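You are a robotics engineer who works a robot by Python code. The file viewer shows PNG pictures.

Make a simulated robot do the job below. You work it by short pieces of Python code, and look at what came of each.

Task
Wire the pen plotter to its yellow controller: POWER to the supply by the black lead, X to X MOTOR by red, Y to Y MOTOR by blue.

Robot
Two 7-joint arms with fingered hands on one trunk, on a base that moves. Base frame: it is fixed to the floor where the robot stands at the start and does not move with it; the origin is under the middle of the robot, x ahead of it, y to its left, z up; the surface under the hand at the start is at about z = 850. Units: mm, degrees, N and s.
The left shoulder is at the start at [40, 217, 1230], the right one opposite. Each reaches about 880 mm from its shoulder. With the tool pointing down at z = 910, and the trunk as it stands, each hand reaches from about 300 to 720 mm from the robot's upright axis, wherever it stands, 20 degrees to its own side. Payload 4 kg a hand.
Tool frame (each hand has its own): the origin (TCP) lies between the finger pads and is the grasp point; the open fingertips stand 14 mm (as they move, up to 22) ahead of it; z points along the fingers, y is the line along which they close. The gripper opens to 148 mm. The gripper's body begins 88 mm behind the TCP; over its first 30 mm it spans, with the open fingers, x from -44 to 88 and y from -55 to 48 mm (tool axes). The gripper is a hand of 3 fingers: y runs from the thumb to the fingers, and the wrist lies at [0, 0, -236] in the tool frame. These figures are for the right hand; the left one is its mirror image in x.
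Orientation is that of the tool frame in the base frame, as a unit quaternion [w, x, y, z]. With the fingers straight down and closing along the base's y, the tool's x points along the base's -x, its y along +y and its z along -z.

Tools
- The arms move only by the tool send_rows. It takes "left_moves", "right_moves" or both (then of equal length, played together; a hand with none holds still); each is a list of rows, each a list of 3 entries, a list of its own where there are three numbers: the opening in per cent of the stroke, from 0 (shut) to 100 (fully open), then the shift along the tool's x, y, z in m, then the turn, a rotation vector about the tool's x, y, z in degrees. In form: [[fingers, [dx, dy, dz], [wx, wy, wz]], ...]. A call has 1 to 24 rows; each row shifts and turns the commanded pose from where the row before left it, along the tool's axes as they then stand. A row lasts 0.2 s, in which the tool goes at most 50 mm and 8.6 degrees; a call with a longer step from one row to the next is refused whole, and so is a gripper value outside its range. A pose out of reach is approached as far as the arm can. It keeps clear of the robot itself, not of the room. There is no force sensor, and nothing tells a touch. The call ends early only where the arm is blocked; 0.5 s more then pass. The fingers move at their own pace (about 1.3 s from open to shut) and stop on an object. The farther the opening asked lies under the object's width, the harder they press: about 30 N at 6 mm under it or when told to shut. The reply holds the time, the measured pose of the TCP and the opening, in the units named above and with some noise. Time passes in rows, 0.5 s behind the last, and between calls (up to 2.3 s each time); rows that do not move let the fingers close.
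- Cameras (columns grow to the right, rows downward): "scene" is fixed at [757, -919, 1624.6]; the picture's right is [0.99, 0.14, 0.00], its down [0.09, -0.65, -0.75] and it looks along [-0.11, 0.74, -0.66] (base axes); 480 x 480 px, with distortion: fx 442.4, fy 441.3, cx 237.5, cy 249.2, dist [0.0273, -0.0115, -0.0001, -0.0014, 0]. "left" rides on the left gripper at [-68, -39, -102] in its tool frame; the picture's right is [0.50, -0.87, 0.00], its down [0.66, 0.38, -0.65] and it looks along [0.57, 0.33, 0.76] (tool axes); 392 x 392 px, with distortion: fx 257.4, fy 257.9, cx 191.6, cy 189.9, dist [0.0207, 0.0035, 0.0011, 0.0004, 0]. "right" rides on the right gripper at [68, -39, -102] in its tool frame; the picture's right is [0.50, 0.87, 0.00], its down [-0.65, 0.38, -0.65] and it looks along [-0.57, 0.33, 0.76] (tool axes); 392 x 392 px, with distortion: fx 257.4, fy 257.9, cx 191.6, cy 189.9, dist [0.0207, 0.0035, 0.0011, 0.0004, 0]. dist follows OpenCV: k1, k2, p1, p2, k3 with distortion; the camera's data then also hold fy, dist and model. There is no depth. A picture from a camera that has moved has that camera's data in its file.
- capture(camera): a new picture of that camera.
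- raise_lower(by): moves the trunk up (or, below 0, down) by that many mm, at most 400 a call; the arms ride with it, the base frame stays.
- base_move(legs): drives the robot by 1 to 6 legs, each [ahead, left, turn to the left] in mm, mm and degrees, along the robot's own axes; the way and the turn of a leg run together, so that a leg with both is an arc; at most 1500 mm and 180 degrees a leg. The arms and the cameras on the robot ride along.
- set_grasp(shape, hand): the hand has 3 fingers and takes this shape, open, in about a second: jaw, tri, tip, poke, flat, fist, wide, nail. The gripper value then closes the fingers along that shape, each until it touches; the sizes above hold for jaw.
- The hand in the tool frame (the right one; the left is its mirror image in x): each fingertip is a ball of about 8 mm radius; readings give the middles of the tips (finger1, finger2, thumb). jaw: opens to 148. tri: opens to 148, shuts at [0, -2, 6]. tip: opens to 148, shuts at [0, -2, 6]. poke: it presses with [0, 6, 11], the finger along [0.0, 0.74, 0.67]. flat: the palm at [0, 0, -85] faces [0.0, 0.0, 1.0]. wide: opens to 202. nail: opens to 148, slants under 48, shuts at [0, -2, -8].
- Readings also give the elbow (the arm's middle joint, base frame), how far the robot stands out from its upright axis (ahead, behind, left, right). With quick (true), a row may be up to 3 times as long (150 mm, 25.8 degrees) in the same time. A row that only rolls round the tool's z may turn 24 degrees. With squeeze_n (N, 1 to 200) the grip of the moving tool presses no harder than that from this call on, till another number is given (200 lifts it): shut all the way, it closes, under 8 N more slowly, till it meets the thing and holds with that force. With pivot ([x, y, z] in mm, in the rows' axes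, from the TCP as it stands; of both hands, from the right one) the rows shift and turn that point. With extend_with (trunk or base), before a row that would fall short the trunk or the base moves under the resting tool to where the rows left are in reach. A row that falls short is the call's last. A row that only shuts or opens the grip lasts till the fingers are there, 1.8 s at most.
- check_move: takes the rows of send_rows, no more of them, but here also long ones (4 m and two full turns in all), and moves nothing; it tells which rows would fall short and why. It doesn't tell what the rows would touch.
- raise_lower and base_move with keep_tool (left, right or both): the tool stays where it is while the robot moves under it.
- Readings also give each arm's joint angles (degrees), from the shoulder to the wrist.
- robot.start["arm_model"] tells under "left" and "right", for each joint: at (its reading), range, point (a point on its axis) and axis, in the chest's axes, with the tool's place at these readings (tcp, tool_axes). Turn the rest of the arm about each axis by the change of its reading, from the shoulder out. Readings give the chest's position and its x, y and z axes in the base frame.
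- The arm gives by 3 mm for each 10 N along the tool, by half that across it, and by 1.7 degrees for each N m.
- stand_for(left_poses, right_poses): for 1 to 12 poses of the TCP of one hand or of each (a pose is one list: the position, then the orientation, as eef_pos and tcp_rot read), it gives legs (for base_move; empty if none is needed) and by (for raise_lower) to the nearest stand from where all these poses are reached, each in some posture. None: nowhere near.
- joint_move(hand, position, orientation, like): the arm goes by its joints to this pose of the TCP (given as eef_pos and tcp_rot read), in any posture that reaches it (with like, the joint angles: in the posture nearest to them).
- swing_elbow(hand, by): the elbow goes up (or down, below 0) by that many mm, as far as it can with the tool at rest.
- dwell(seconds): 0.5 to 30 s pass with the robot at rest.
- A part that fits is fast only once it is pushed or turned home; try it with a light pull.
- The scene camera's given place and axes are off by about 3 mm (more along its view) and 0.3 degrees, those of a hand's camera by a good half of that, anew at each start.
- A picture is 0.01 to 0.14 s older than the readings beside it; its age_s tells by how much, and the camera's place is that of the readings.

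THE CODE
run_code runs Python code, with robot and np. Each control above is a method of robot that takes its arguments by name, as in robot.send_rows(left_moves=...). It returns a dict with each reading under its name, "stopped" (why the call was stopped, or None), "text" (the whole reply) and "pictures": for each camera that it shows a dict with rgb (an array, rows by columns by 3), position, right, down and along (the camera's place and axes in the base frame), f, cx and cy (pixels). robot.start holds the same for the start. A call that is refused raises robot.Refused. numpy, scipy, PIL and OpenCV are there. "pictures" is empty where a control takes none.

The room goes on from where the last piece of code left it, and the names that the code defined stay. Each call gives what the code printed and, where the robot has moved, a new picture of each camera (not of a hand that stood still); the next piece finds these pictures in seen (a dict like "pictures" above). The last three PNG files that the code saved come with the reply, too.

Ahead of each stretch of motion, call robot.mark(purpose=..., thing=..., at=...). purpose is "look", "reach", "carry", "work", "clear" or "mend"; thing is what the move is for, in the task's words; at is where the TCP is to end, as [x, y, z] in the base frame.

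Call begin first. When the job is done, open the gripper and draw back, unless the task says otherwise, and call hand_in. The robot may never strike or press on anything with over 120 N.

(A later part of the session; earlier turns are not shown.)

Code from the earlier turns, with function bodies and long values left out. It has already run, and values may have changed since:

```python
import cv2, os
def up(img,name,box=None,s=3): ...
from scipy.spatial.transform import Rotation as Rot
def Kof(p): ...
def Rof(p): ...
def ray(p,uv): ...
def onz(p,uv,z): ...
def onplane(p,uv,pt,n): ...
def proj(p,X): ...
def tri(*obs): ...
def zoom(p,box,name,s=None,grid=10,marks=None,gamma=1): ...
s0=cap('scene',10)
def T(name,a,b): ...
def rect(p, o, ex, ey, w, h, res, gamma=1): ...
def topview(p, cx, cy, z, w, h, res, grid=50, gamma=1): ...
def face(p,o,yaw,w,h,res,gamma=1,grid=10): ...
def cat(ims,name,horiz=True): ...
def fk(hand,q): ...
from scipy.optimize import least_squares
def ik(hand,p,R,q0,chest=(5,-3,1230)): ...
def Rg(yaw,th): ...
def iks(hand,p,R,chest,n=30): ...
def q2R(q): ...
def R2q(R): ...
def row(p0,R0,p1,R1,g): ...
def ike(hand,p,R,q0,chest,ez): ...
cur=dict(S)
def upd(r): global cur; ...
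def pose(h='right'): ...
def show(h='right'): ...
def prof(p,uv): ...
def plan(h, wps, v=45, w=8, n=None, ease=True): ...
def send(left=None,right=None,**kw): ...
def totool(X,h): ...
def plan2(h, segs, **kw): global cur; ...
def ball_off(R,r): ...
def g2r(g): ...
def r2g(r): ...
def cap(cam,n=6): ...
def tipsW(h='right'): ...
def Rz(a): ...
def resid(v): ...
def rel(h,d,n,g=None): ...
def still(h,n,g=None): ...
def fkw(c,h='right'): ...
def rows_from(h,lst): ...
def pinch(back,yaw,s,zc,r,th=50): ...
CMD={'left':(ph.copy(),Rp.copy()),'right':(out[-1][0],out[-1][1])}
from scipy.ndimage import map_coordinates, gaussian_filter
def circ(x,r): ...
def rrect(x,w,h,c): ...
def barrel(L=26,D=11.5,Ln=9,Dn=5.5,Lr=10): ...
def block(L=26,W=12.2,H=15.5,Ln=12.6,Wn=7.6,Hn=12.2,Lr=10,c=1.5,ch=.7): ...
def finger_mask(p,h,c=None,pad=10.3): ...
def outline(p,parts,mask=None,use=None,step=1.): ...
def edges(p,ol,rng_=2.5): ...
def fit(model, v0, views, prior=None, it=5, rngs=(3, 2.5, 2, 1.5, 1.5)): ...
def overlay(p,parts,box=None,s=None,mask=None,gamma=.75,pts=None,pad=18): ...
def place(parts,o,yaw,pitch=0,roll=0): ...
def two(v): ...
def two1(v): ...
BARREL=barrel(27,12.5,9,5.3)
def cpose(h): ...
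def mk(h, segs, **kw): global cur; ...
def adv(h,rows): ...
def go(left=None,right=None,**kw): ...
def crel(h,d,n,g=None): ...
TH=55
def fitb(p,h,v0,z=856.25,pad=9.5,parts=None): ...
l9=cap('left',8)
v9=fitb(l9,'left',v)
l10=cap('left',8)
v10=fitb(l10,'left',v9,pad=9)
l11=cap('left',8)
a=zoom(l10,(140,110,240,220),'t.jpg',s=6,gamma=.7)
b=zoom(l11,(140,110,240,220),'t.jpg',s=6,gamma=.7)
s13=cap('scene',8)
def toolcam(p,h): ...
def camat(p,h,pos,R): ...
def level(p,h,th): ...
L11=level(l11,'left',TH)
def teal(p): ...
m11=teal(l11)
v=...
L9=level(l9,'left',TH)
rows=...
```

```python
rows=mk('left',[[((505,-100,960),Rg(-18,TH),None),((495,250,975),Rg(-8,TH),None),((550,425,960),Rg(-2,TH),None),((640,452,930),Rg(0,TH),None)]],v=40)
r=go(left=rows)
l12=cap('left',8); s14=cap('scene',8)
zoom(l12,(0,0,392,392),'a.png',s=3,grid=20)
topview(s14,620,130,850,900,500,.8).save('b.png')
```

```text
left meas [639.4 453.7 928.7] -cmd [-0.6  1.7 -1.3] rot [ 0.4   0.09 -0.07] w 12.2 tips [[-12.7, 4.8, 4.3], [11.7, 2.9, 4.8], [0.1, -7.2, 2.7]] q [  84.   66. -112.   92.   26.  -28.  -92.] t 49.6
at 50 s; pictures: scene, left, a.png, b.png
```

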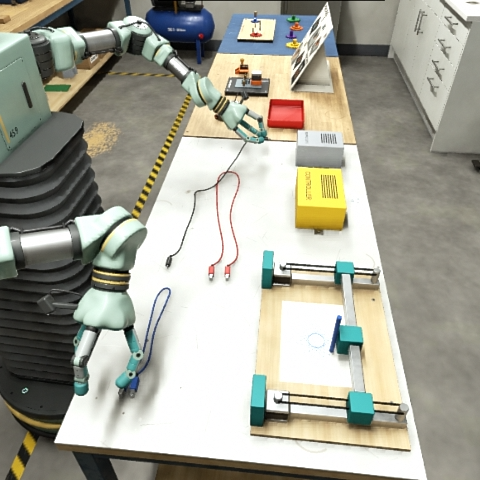

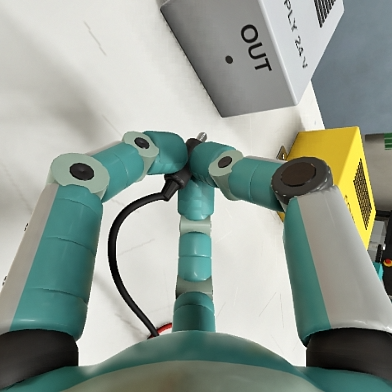

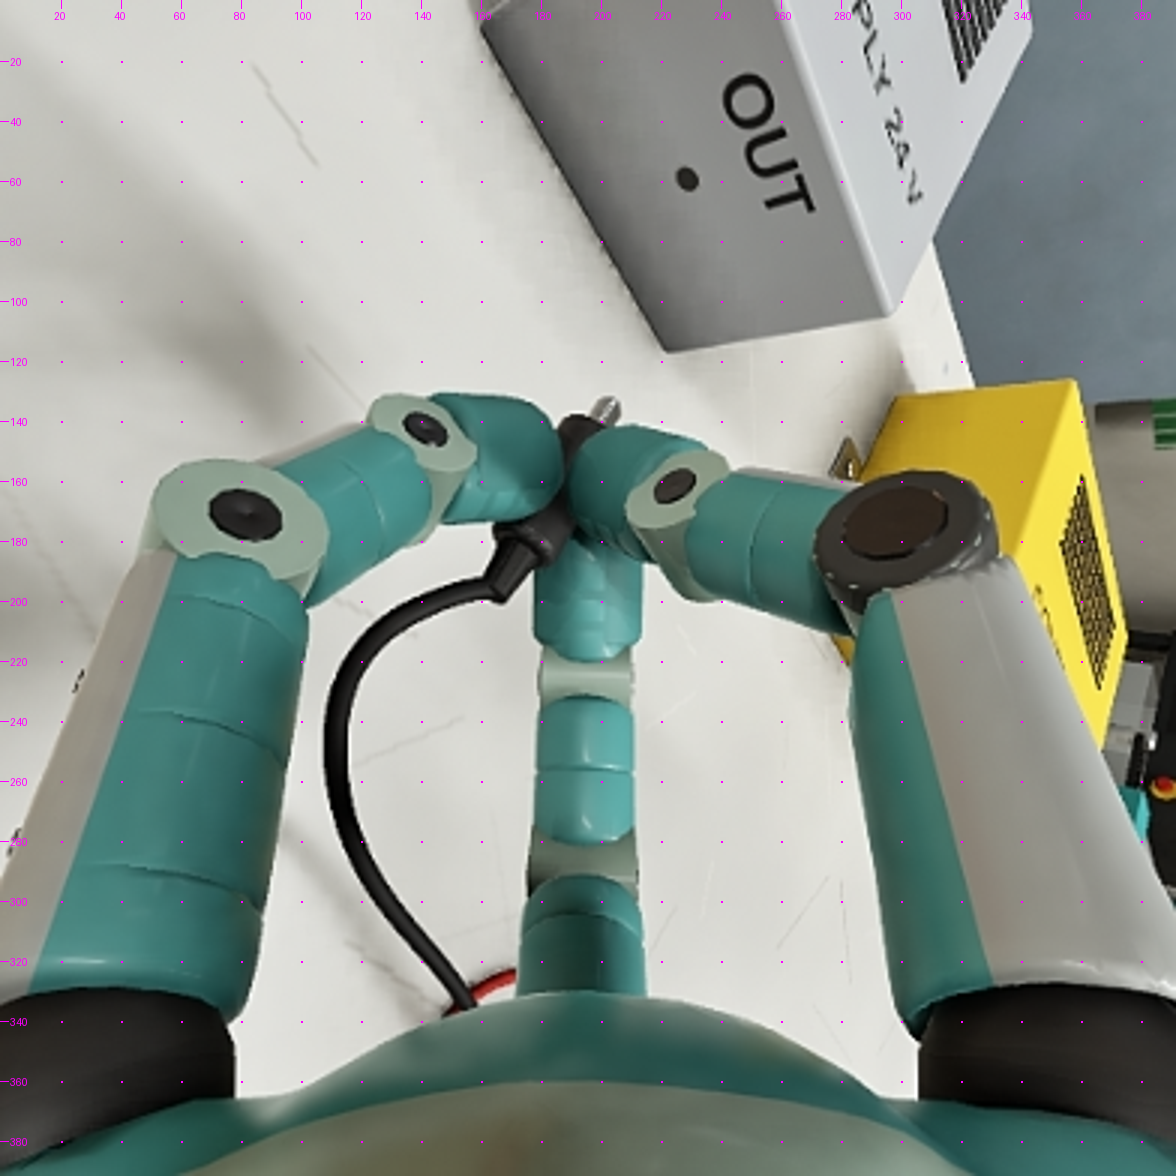

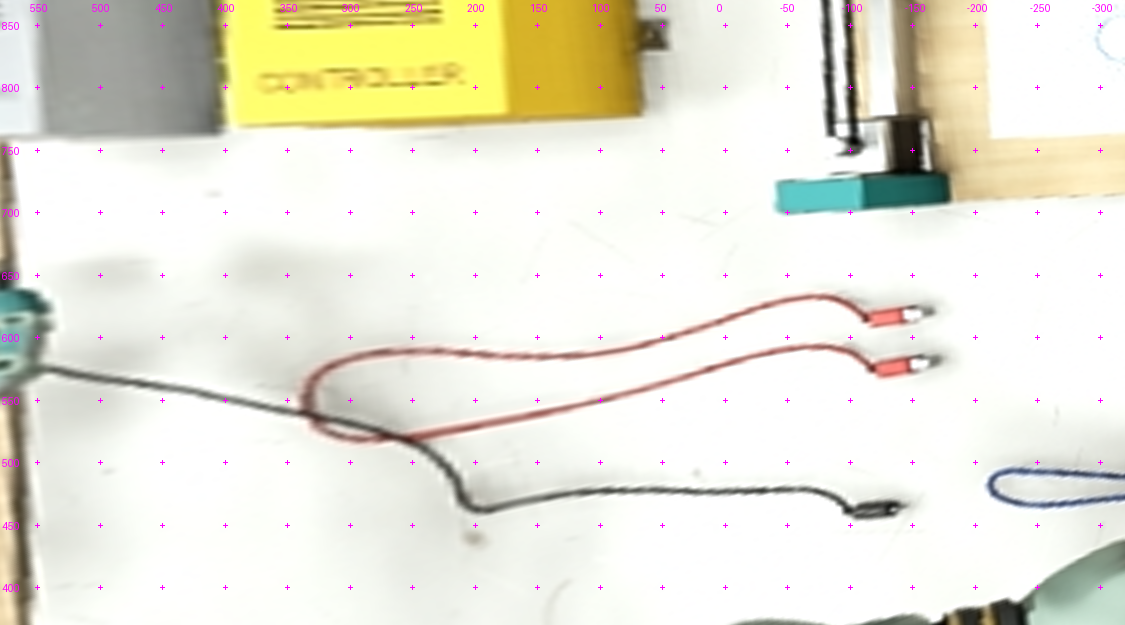

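```python
def blob(p,uv,rad=7,dark=True):
    x,y=int(round(uv[0])),int(round(uv[1])); a=p['rgb'][y-rad:y+rad+1,x-rad:x+rad+1].astype(float).mean(2)
    bg=np.median(np.r_[a[0],a[-1],a[:,0],a[:,-1]]); fg=np.percentile(a,3); w=np.clip(((bg-a)/(bg-fg)-.15)/.7,0,1)
    Y,X=np.mgrid[-rad:rad+1,-rad:rad+1]; return np.array([x+(w*X).sum()/w.sum(),y+(w*Y).sum()/w.sum()]),w.sum()
def line_pts(p,a,b,rng_=3,n=40):
    a=np.array(a,float);b=np.array(b,float); d=(b-a)/np.linalg.norm(b-a); nn=np.array([d[1],-d[0]])
    return np.array([e[4] for e in edges(p,[(0,0,0,0,a+(b-a)*t,nn) for t in np.linspace(0,1,n)],rng_)])
def line_on_z(p,pts,z):
    X=np.array([onz(p,u,z) for u in pts]); k=np.polyfit(X[:,1],X[:,0],1); res=X[:,0]-np.polyval(k,X[:,1]); ok=abs(res)<2.5*res.std()+.05; k=np.polyfit(X[ok,1],X[ok,0],1)
    return k,-np.degrees(np.arctan(k[0])),res.std()
def tcp_of(p,h):
    q=toolcam(p,h); R=Rof(p).T@Rof(q); return np.array(p['position'])-R@q['position'],R
u,a=blob(l12,(228.5,59.3)); print(u,a)
k,yaw,sd=line_on_z(l12,line_pts(l12,(165,19),(218,110)),850); print('bottom',k,yaw,sd,np.polyval(k,455))
k2,yaw2,sd=line_on_z(l12,line_pts(l12,(259,5),(293,96),4),928); print('top',k2,yaw2,sd,np.polyval(k2,455))
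nS=Rz(2.5)[:,0]; SUP=onplane(l12,u,[np.polyval(k,455),455,0],nS); print(SUP)
print(onz(l12,(160,10),850),onz(l12,(222,117),850), tcp_of(l12,'left')[0], CMD['left'][0])
face(l12,SUP,2.5,130,100,.12).save('a.png')
```

```text
[228.64  59.26] 46.299939112095515
bottom [ -0.04 780.94] 2.5255602262662533 0.13243404032578895 760.8666937784482
top [ -0.09 796.98] 4.9762888617641625 0.9145094988646005 757.3658880511574
[760.72 458.29 887.95]
[759.   511.61 850.  ] [764.33 405.34 850.  ] [638.81 453.81 928.85] [640. 452. 930.]
at 50 s; pictures: a.png
```

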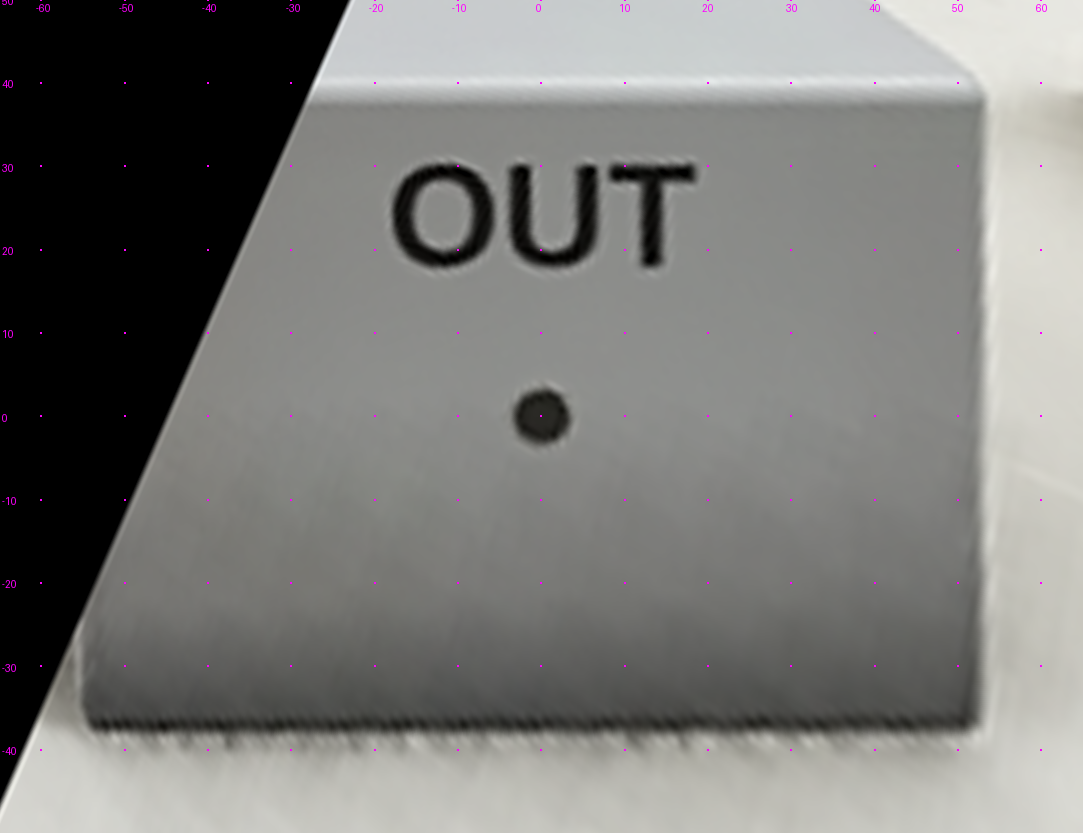

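```python
tipL=np.array([30.9,0.3,-10.9]); hy=0.3
Rh=Rg(hy,TH); T0=SUP-Rz(hy)@tipL; print(T0)
bias=np.array([-.8,1.5,-1.0])
r=go(left=mk('left',[[(T0-45*nS+[0,0,6]-bias,Rh,None),(T0-14*nS-bias,Rh,None)]],v=22)+still('left',1))
l13=cap('left',8); print(tcp_of(l13,'left')[0])
u13,a=blob(l13,proj(l13,SUP)[0],9); print(u13,proj(l13,SUP),a)
print(tri((l12,u),(l13,u13)))
zoom(l13,(130,20,330,230),'a.png',s=5,grid=20,marks=[u13])
```

```text
[729.82 457.83 898.85]
left meas [715.  457.4 899.8] -cmd [-1.64  1.68 -0.05] rot [-0.12  0.17  0.1 ] w 12.2 tips [[-12.7, 4.8, 4.3], [11.7, 2.9, 4.8], [0.1, -7.2, 2.7]] q [  82.   52. -116.   68.   29.  -15.  -95.] t 51.2
[716.05 458.21 898.83]
[215.27 121.11] [[216.02 120.62]] 58.04683490162532
(array([759.29, 458.88, 888.8 ]), [0.2, 0.2])
at 51 s; pictures: scene, left, a.png
```

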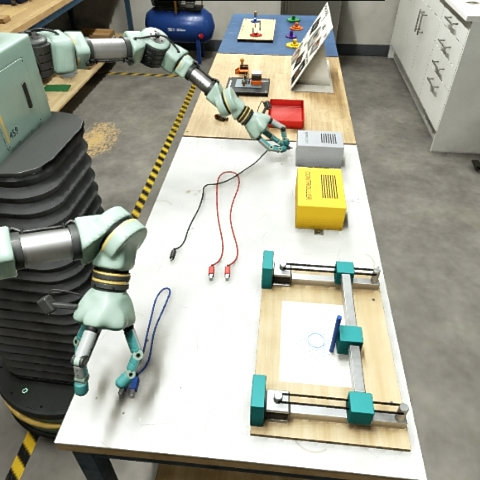

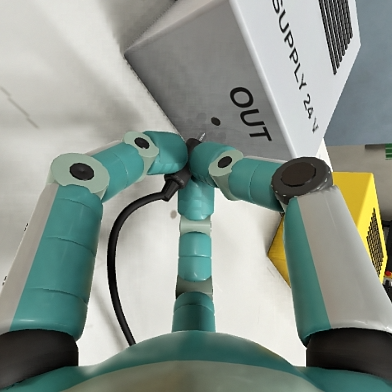

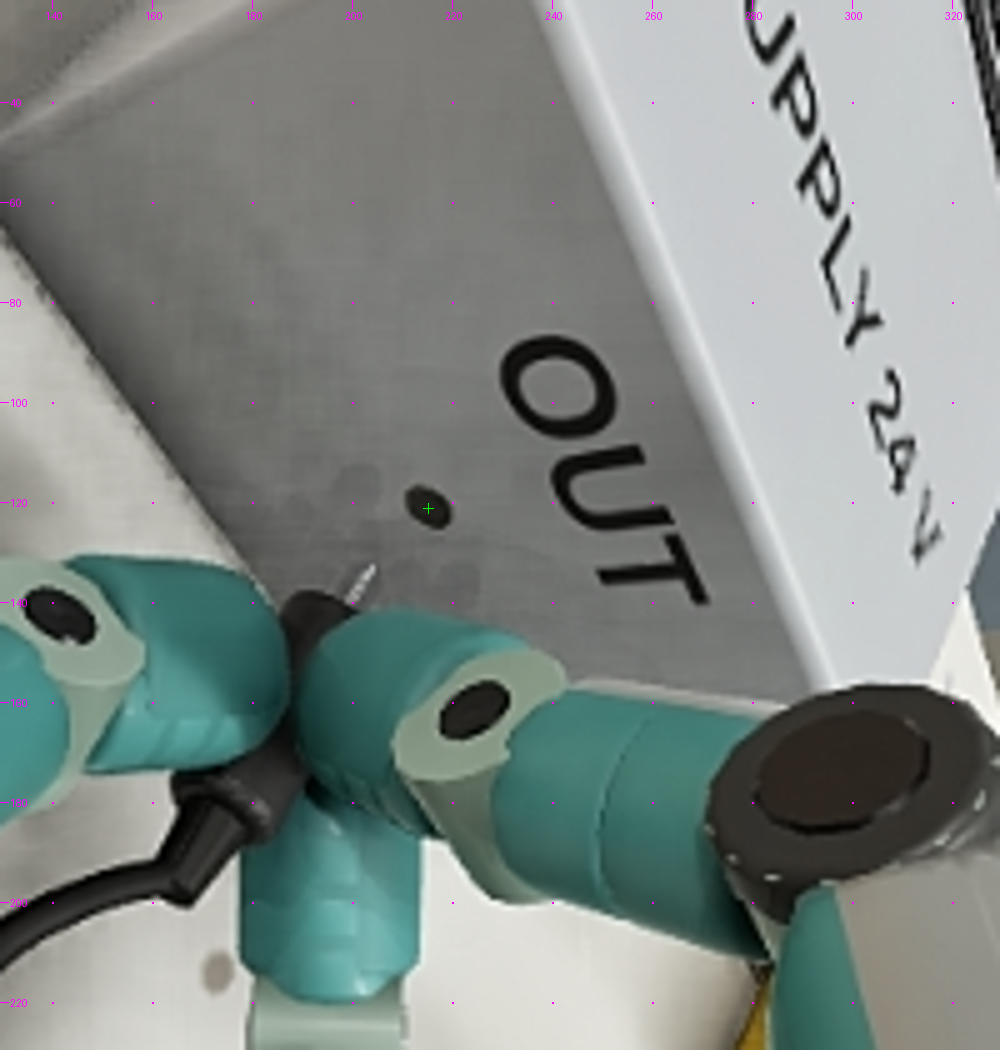

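```python
k,yaw,sd=line_on_z(l13,line_pts(l13,(131,68),(176,128)),850); print('bottom',k,yaw,sd,np.polyval(k,458.3))
for nm,p_ in(('l12',l12),('l13',l13)):
    Lp=level(p_,'left',TH)
    v,sd,e=fit(lambda v:place(BARREL,v[:3],v[3],v[4]),[-5.1,-1.2,-10.9,2.4,0],[(Lp,teal(p_),None)],prior=[9,.05,9,9,1]); print(nm,v,sd,e, 'tip',v[:3]+36*Rot.from_euler('ZY',[v[3],-v[4]],degrees=True).as_matrix()[:,0])
    if nm=='l12': tipL=v[:3]+36*Rot.from_euler('ZY',[v[3],-v[4]],degrees=True).as_matrix()[:,0]; v12=v
overlay(Lp,place(BARREL,v12[:3],v12[3],v12[4]),pad=20).save('a.png')
def tipworld(p,h,tipL,th): t,R=tcp_of(p,h); return t+R@Rg(0,th).T@tipL
tw=tipworld(l13,'left',tipL,TH); print('tip',tw)
for xs in (759.3,760,760.7):
    Sx=onplane(l13,u13,[xs,458.3,0],nS); print(xs,Sx,Rz(2.5).T@(Sx-tw))
```

```text
bottom [ -0.05 782.09] 2.6743439954058044 0.26937634681821226 760.6825664219967
l12 [ -4.93  -1.19 -11.23   3.62  -0.13] [0.12 0.05 0.16 0.27 0.4 ] (74, 0.5350102219055239) tip [ 30.99   1.08 -11.31]
l13 [ -5.31  -1.18 -10.88   2.95   3.59] [0.16 0.06 0.19 0.58 1.  ] (71, 0.8348050429255932) tip [30.58  0.67 -8.63]
tip [747.01 459.45 887.42]
759.3 [759.27 458.97 888.62] [12.23 -1.02  1.19]
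760 [759.99 458.5  887.92] [12.93 -1.52  0.5 ]
760.7 [760.71 458.04 887.23] [13.63 -2.01 -0.2 ]
at 51 s; pictures: a.png
```

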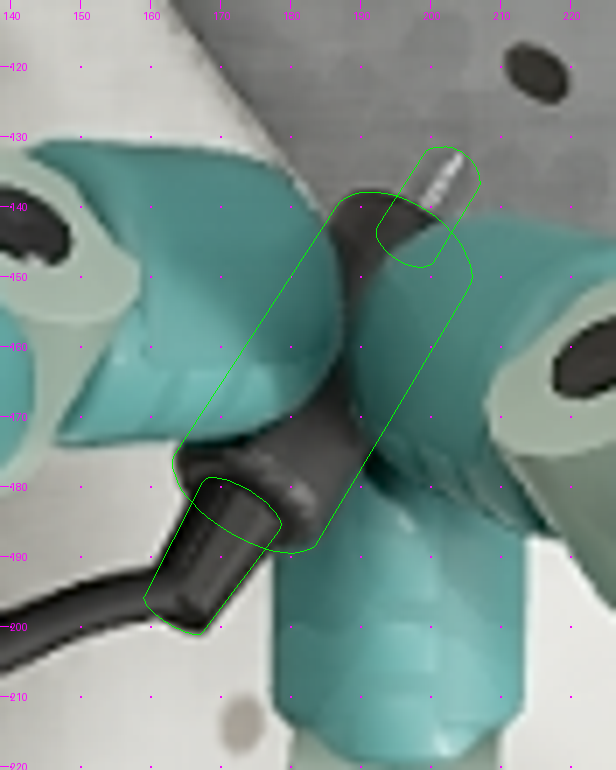

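```python
def shift_turn(h,d,dyaw=0,dpitch=0,droll=0,about=None,n=3,g=None):
    # shift by d (socket axes: in, left, up) and turn about a point given in the base frame
    p,R=cpose(h); A=Rz(2.5); Q=A@Rot.from_euler('ZYX',[dyaw,-dpitch,droll],degrees=True).as_matrix()@A.T
    o=np.zeros(3) if about is None else np.array(about)
    return mk(h,[[(p+A@np.array(d,float)+o-Q@o,Q@R,g)]],n=n,ease=False)
robot.mark(purpose='carry',thing='first plug of the black lead, to the supply',at=(T0+9*nS).tolist())
r=go(left=shift_turn('left',[11.2,-1.9,0],dyaw=-1.3,about=Rz(hy)@tipL,n=3)+still('left',1))
l14=cap('left',8); tw=tipworld(l14,'left',tipL,TH); print('tip',tw)
k,yaw,sd=line_on_z(l14,line_pts(l14,proj(l14,[759.0,500,850])[0],proj(l14,[760.2,470,850])[0]),850); print('bottom',k,yaw,sd,np.polyval(k,458.3))
L14=level(l14,'left',TH)
SUP=np.array([760.5,458.2,887.6])
overlay(L14,place(BARREL,v12[:3],v12[3],v12[4]),box=(170,110,240,170),pts=proj(l14,[SUP,tw])).save('a.png')
zoom(l14,(110,60,290,220),'b.png',s=6,grid=20,gamma=.8)
```

```text
left meas [727.5 455.9 898.8] -cmd [-0.39  0.89 -1.05] rot [ 0.09 -0.09  0.13] w 12.2 tips [[-12.7, 4.8, 4.3], [11.7, 2.9, 4.8], [0.1, -7.2, 2.7]] q [  82.   50. -119.   64.   29.  -11.  -96.] t 52.5
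tip [757.43 456.61 886.19]
bottom [ -0.05 780.63] 2.6918470703084436 0.06596380205849753 759.0796490086499
at 53 s; pictures: scene, left, a.png, b.png
```

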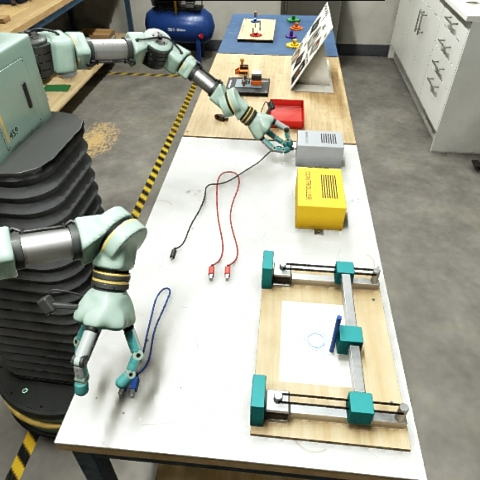

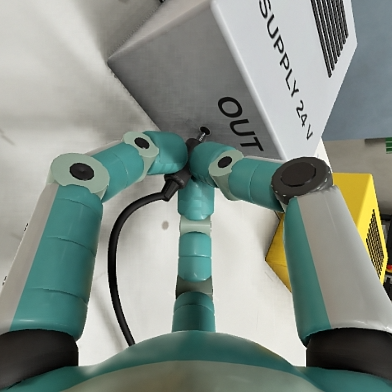

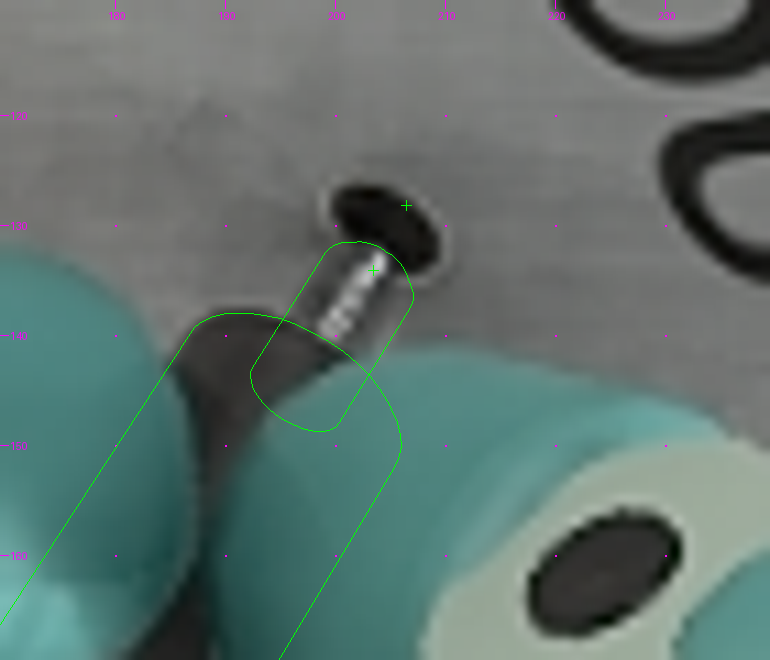

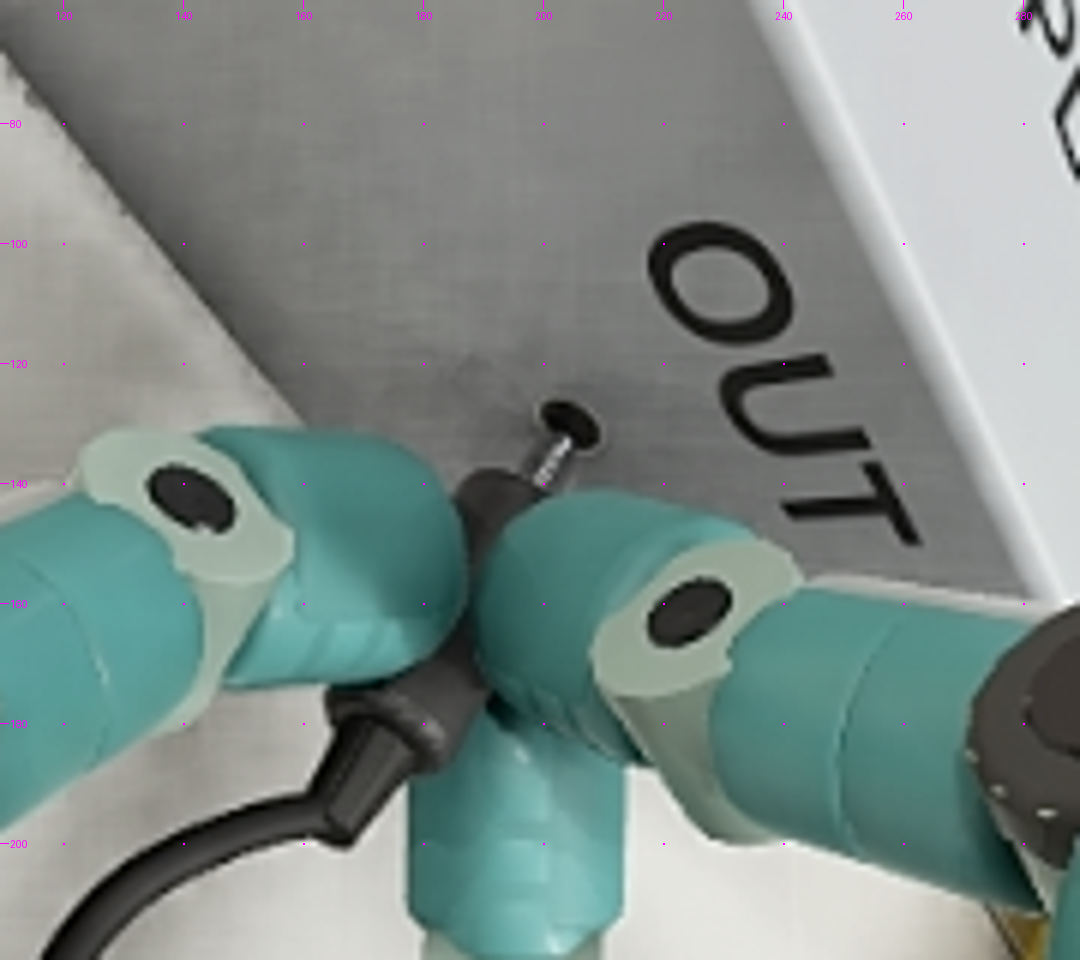

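```python
def socket_rel(p,uv,pts,hs,zline=850):
    # the socket from the camera: scaled so that it stands hs above the box's lower edge
    X=np.array([onz(p,u,zline) for u in pts]); d=np.median(X@nS); Sx=onplane(p,uv,d*nS,nS); c=np.array(p['position'])
    s=hs/(Sx[2]-zline); return c+(Sx-c)*s, Sx[2]-zline
for nm,p_,uv,pts in [('l12',l12,u,line_pts(l12,(165,19),(218,110))),('l13',l13,u13,line_pts(l13,(131,68),(176,128))),('l14',l14,(204.5,130.3),line_pts(l14,(113,71),(157,126)))]:
    Sx,hh=socket_rel(p_,uv,pts,37.7); print(nm,Sx,hh,Rz(2.5).T@(Sx-tipworld(p_,'left',tipL,TH)))
```

```text
l12 [759.43 458.74 888.88] 37.96411307375604 [ 89.72  -0.19 -28.64]
l13 [761.65 457.44 886.32] 37.331264915983525 [14.54 -2.65 -1.1 ]
l14 [761.09 456.51 884.61] 36.87392728373379 [ 3.66 -0.26 -1.58]
at 53 s; pictures: none, as the robot has not moved
```

```python
from scipy.optimize import minimize
def rectf(p,o,w,h,res,dt=(0,0,0),yaw=2.5):
    q=dict(p); q['position']=np.array(p['position'])+dt; q['rgb']=p['rgb'].astype(np.float32).mean(2); a=np.radians(yaw)
    return rect(q,o,[np.sin(a),-np.cos(a),0],[0,0,-1],w,h,res)
def align(ref,p,o,w,h,mask=None,t0=(0,0,0),res=.25,blur=.6):
    # shift of p's camera that makes its view of the face match ref's
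    hp=lambda a: gaussian_filter(a,blur/res)-gaussian_filter(a,3/res)
    A=hp(rectf(ref,o,w,h,res)); M=np.ones(A.shape,bool) if mask is None else mask(*np.meshgrid((np.arange(A.shape[1])+.5)*res-w/2,h/2-(np.arange(A.shape[0])+.5)*res))
    a=A[M]-A[M].mean(); a/=np.linalg.norm(a)
    def f(t):
        B=hp(rectf(p,o,w,h,res,t))[M]; B=B-B.mean(); return B/np.linalg.norm(B)-a
    r=least_squares(f,np.array(t0,float)+1e-3,diff_step=None,x_scale=1,jac=lambda t:np.stack([(f(t+.15*e)-f(t-.15*e))/.3 for e in np.eye(3)],1))
    return r.x,1-r.cost
for xs in (759.3,760,760.7):
    Sx=onplane(l12,u,[xs,458.3,0],nS); print(xs,Sx)
    for nm,p_ in(('l13',l13),('l14',l14)):
        mask=lambda a,b:(b>2)|((nm=='l13')&(b>-22)&(abs(a)<6))
        t,c=align(l12,p_,Sx+[0,0,15],48,42,lambda a,b:(b>-2) if nm=='l14' else (b>-2)|(abs(a)<5))
        print('  ',nm,t,round(c,3),'tcp',tcp_of(p_,'left')[0]+t,'offset',Rz(2.5).T@(Sx-t-tipworld(p_,'left',tipL,TH)))
```

```text
759.3 [759.28 458.79 888.99]
   l13 [-0.7   0.21  1.07] 0.996 tcp [715.36 458.42 899.9 ] offset [12.92 -1.44  0.5 ]
   l14 [0.57 0.53 1.72] 0.971 tcp [726.97 456.59 899.18] offset [1.36 1.59 1.08]
760 [759.99 458.54 888.48]
   l13 [-0.39  0.23  0.95] 0.996 tcp [715.66 458.43 899.78] offset [13.31 -1.72  0.11]
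   l14 [0.88 0.57 1.63] 0.971 tcp [727.29 456.63 899.09] offset [1.74 1.29 0.66]
760.7 [760.7  458.3  887.97]
   l13 [-0.1   0.25  0.84] 0.996 tcp [715.95 458.46 899.67] offset [13.72 -2.01 -0.3 ]
   l14 [1.24 0.58 1.51] 0.972 tcp [727.65 456.64 898.97] offset [2.08 1.02 0.27]
at 53 s; pictures: none, as the robot has not moved
```

```python
robot.mark(purpose='work',thing='first plug of the black lead, into the supply',at=(T0+9*nS).tolist())
A=Rz(2.5)
r=go(left=crel('left',A@[0.3,1.15,.5],1)+still('left',1)+crel('left',A@[5,0,0],3)+still('left',1))
l15=cap('left',8)
Sx=onplane(l12,u,[760.2,458.3,0],nS)
def rep(p_,ref,Sx,tipL,h='left',mask=lambda a,b:b>-2,dz=15,w=48,hh=42,th=None):
    t,c=align(ref,p_,Sx+[0,0,dz],w,hh,mask); o=A.T@(Sx-t-tipworld(p_,h,tipL,th or TH)); print('shift',t,round(c,3),'socket from the tip as held (in, left, up)',o); return t,o
rep(l15,l12,Sx,tipL)
a=overlay(level(l15,'left',TH),place(BARREL,v12[:3],v12[3],v12[4]),box=(150,110,240,210),s=9); a.save('a.png')
```

```text
left meas [732.2 456.  901. ] -cmd [-0.94 -0.39  0.65] rot [ 0.09 -0.09  0.13] w 12.6 tips [[-10.5, 5.0, 4.1], [13.2, 3.6, 4.5], [0.1, -7.2, 2.7]] q [  83.   49. -121.   62.   30.   -9.  -96.] t 53.9
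shift [-0.51  1.31  0.31] 0.862 socket from the tip as held (in, left, up) [-1.76  0.05 -1.45]
at 54 s; pictures: scene, left, a.png
```

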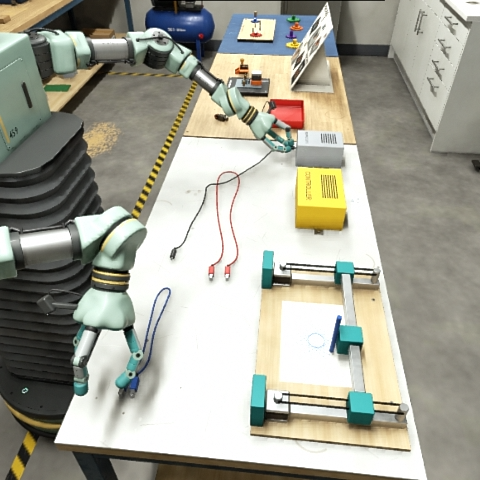

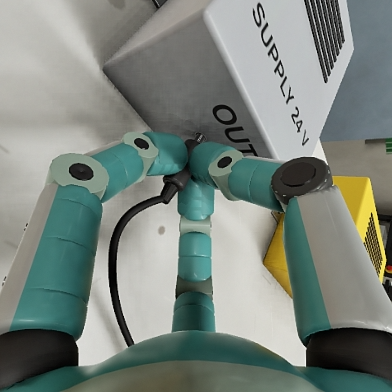

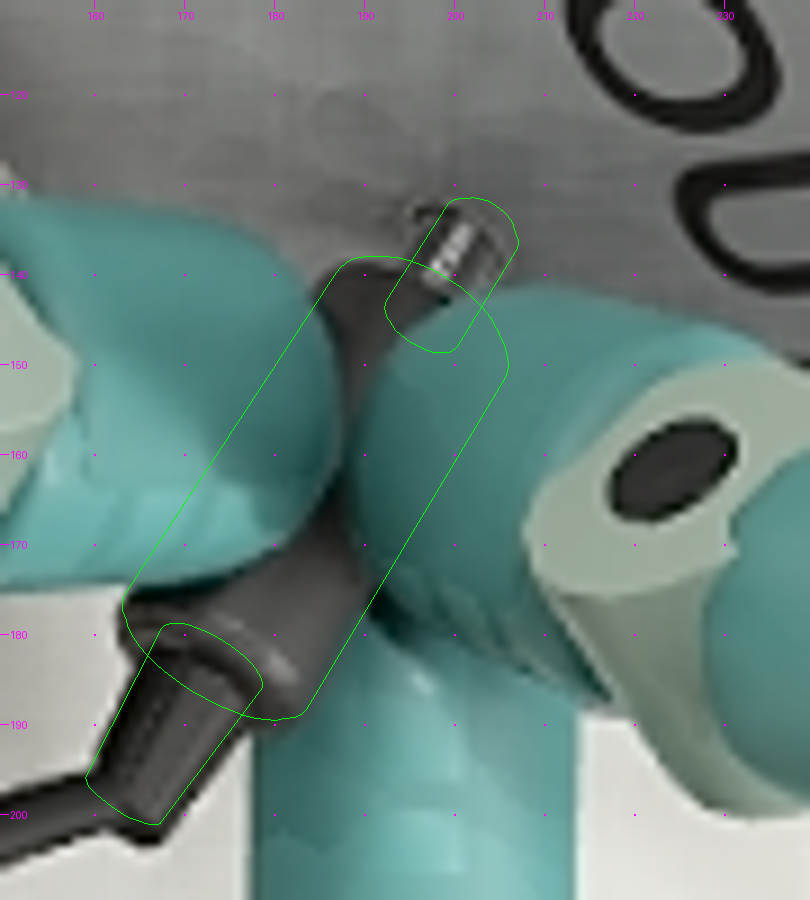

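```python
r=go(left=crel('left',A@[-2.0,0,-1.1],1)+still('left',1))
l16=cap('left',8); rep(l16,l12,Sx,tipL,mask=lambda a,b:(b>-2)&(a<14))
a=overlay(level(l16,'left',TH),place(BARREL,v12[:3],v12[3],v12[4]),box=(150,110,240,210),s=9); a.save('a.png')
print(rep(l15,l12,Sx,tipL,mask=lambda a,b:(b>-2)&(a<8)))
```

```text
left meas [731.7 455.9 899.1] -cmd [ 0.56 -0.41 -0.15] rot [ 0.09 -0.09  0.13] w 12.6 tips [[-10.5, 5.0, 4.1], [13.2, 3.6, 4.5], [0.1, -7.2, 2.7]] q [  83.   49. -120.   62.   30.   -9.  -96.] t 54.5
shift [0.37 2.41 1.44] 0.964 socket from the tip as held (in, left, up) [-1.91  0.26 -0.25]
shift [ 0.2   0.81 -0.27] 0.988 socket from the tip as held (in, left, up) [-2.44  0.58 -0.87]
(array([ 0.2 ,  0.81, -0.27]), array([-2.44,  0.58, -0.87]))
at 55 s; pictures: scene, a.png
```

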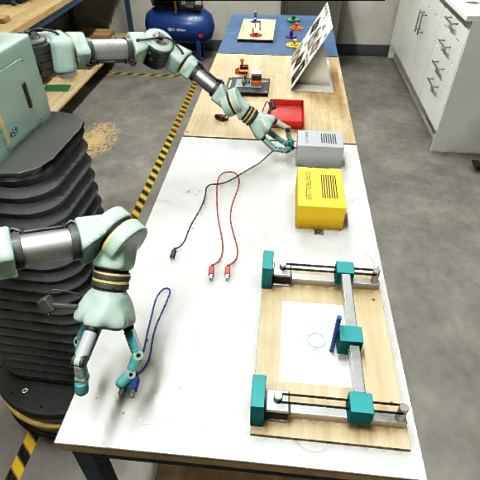

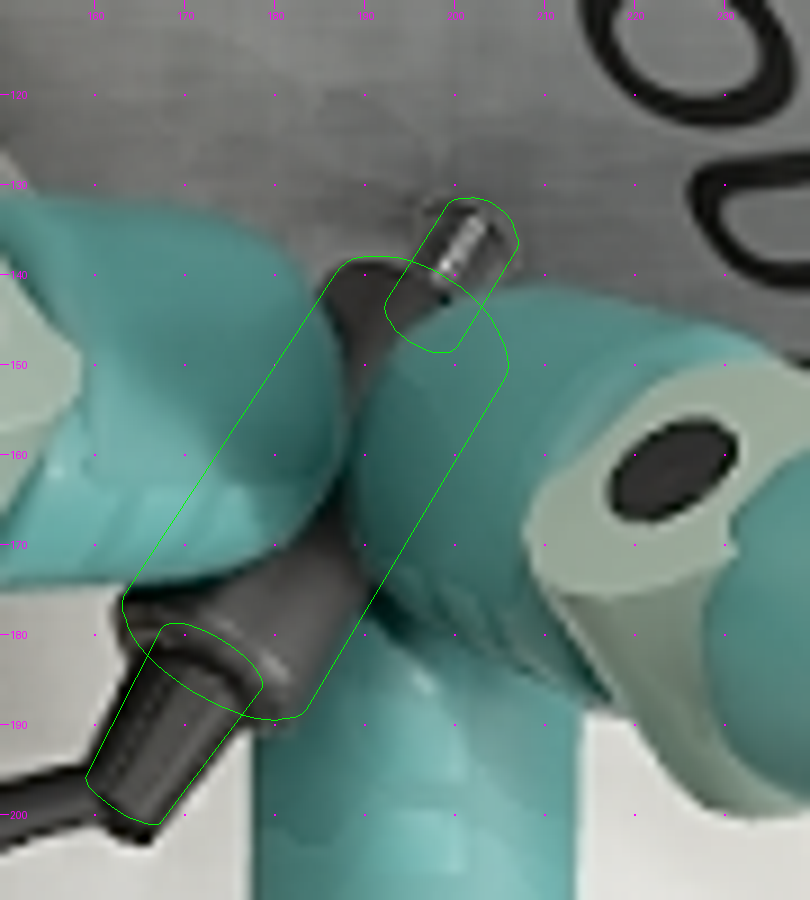

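```python
r=go(left=crel('left',A@[5.5,0.2,-.3],4)+still('left',1))
l17=cap('left',8); rep(l17,l12,Sx,tipL,mask=lambda a,b:(b>-2)&(a<2))
a=overlay(level(l17,'left',TH),place(BARREL,v12[:3],v12[3],v12[4]),box=(150,110,240,210),s=9); a.save('a.png')
```

```text
left meas [735.9 456.3 899.1] -cmd [-0.72 -0.45  0.15] rot [ 0.01 -0.02  0.09] w 10.8 tips [[-11.9, 7.0, 6.1], [12.4, 7.6, 6.2], [-0.1, -12.7, 6.2]] q [  83.   48. -121.   60.   30.   -8.  -96.] t 56.7
shift [0.45 0.43 0.73] 0.823 socket from the tip as held (in, left, up) [-7.48  0.06  0.31]
at 57 s; pictures: scene, left, a.png
```

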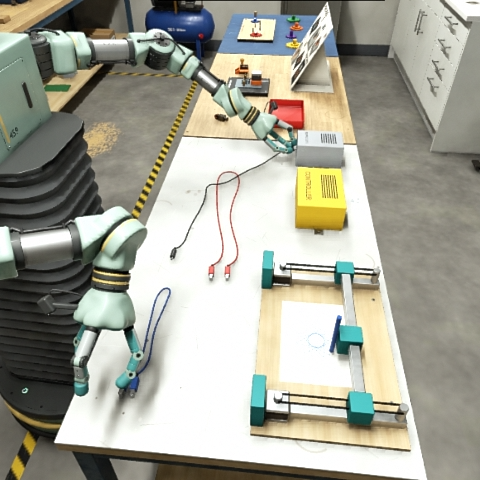

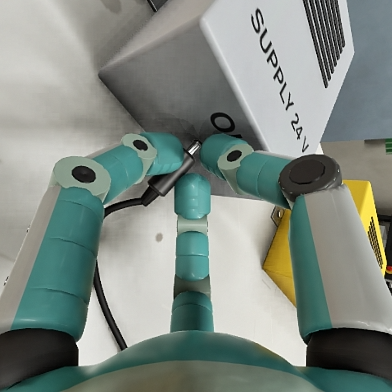

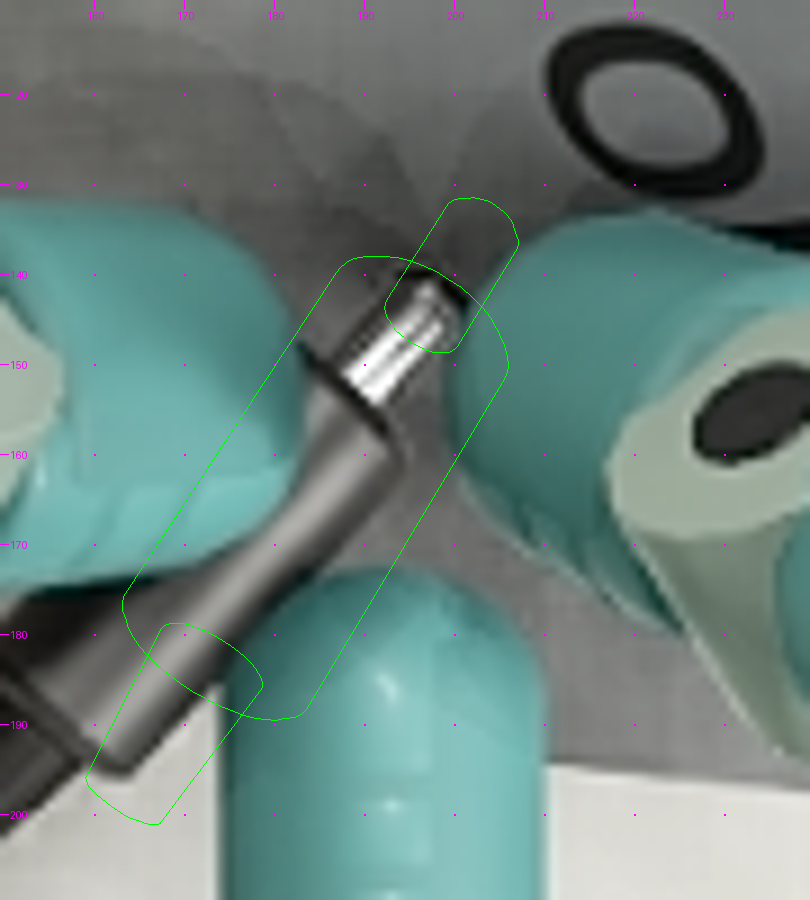

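```python
l17=cap('left',10); L17=level(l17,'left',TH)
t,o=rep(l17,l12,Sx,tipL,mask=lambda a,b:(b>0)&(a<-5))
SL=tipL+Rz(2.5-(-1.0))@o; print('socket in level frame',SL)
def mod(v):
    R=Rot.from_euler('ZY',[v[3],-v[4]],degrees=True).as_matrix(); return place(BARREL,v[:3]-36*R[:,0],v[3],v[4])
for st in ([3,15],[0,10],[8,22]):
    v,sd,e=fit(mod,list(SL)+st,[(L17,teal(l17),None)],prior=[.7,5,5,30,30],it=6,rngs=(5,4,3,2,1.5)); print(v,sd,e)
print(np.array(cur['left_fingertips'])@Rg(0,TH).T)
overlay(L17,mod(v),box=(100,110,240,240),s=7).save('a.png')
s15=cap('scene',16); zoom(s15,(255,120,315,175),'b.png',s=16,gamma=.8)
```

```text
shift [ 1.15 -0.    0.12] 0.938 socket from the tip as held (in, left, up) [-8.15  0.52  0.92]
socket in level frame [ 22.83   1.1  -10.39]
[ 25.42  -3.5  -17.3   -3.14   8.38] [0.45 0.49 0.61 1.16 2.23] (105, 0.9291296995568407)
[ 25.69  -4.18 -18.04  -3.94   7.56] [0.47 0.49 0.63 1.07 2.11] (103, 0.8385375219434142)
[ 24.95  -3.86 -18.57  -5.71   3.01] [0.6  0.54 0.66 0.86 1.68] (107, 0.9122854693233191)
[[  0.98  11.9   -9.23]
 [  0.72 -12.4   -9.78]
 [ 12.36   0.1    6.85]]
at 57 s; pictures: a.png, b.png
```

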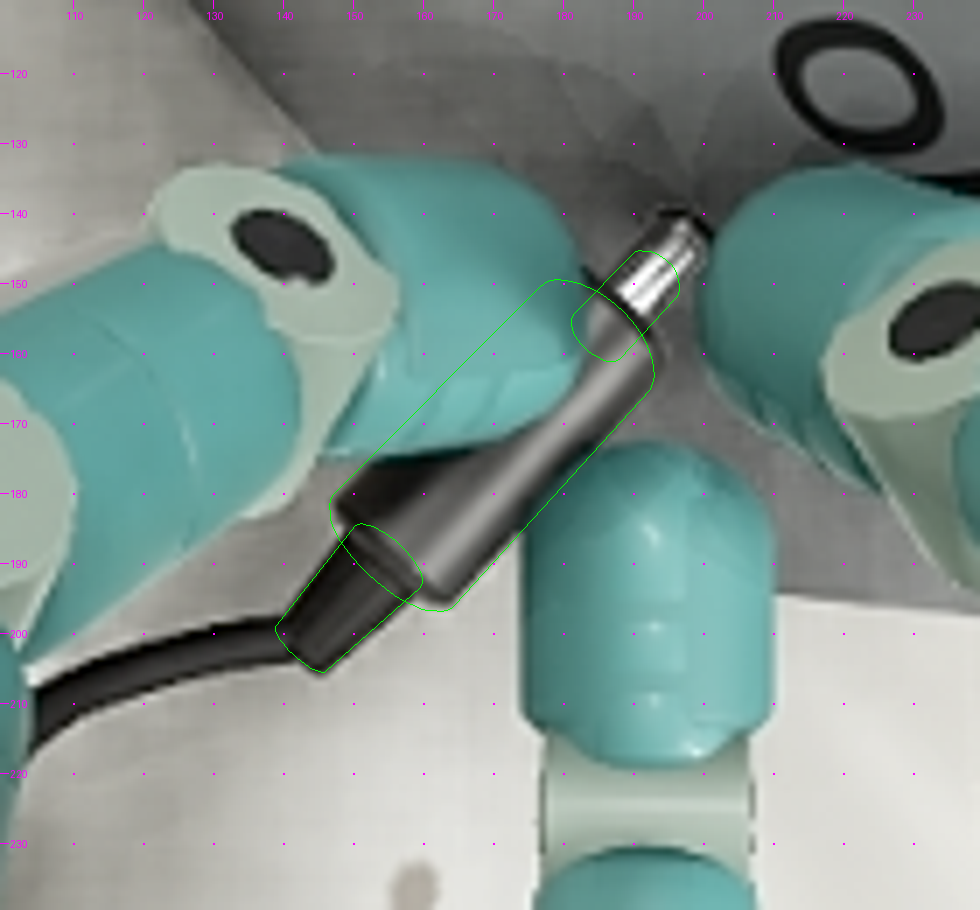

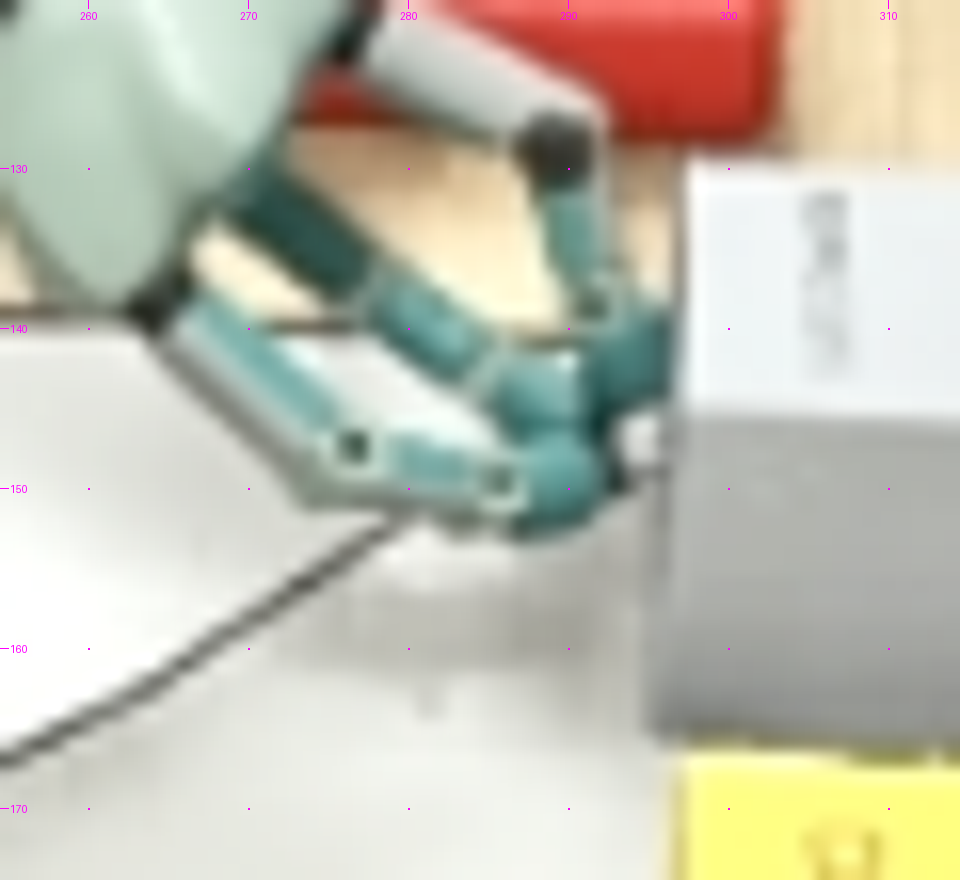

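```python
def mod2(v):
    R=Rot.from_euler('ZY',[v[3],-v[4]],degrees=True).as_matrix(); return place(barrel(27,12.5,12,5.3),np.array([SL[0],v[0],v[1]])-(27+v[2])*R[:,0],v[3],v[4])
for st in ([3,20],[0,15]):
    v,sd,e=fit(mod2,[SL[1],SL[2],9]+st,[(L17,teal(l17),[0,2])],prior=[.3,.3,5,30,30],it=6,rngs=(4,3,3,2,1.5)); print(v,sd,e)
overlay(L17,mod2(v),box=(120,120,220,220),s=9,pts=proj(L17,SL)).save('a.png')
def stretch(p,box,s=22,lo=10,hi=170):
    q=dict(p); q['rgb']=np.clip((p['rgb'].astype(float)-lo)/(hi-lo)*255,0,255).astype(np.uint8); return zoom(q,box,'t.jpg',s=s,grid=10)
cat([cat([stretch(l14,(188,122,214,148)),stretch(l15,(188,122,214,148))],'t.jpg'),cat([stretch(l16,(188,122,214,148)),stretch(l17,(182,132,208,158))],'t.jpg')],'b.png',False)
```

```text
[  1.22 -10.66   8.56   5.43  20.76] [0.25 0.4  0.18 1.13 1.71] (93, 0.5771179998086663)
[  1.24 -10.66   8.6    4.62  19.51] [0.26 0.4  0.19 1.16 1.81] (93, 0.5693691001581086)
at 57 s; pictures: a.png, b.png
```

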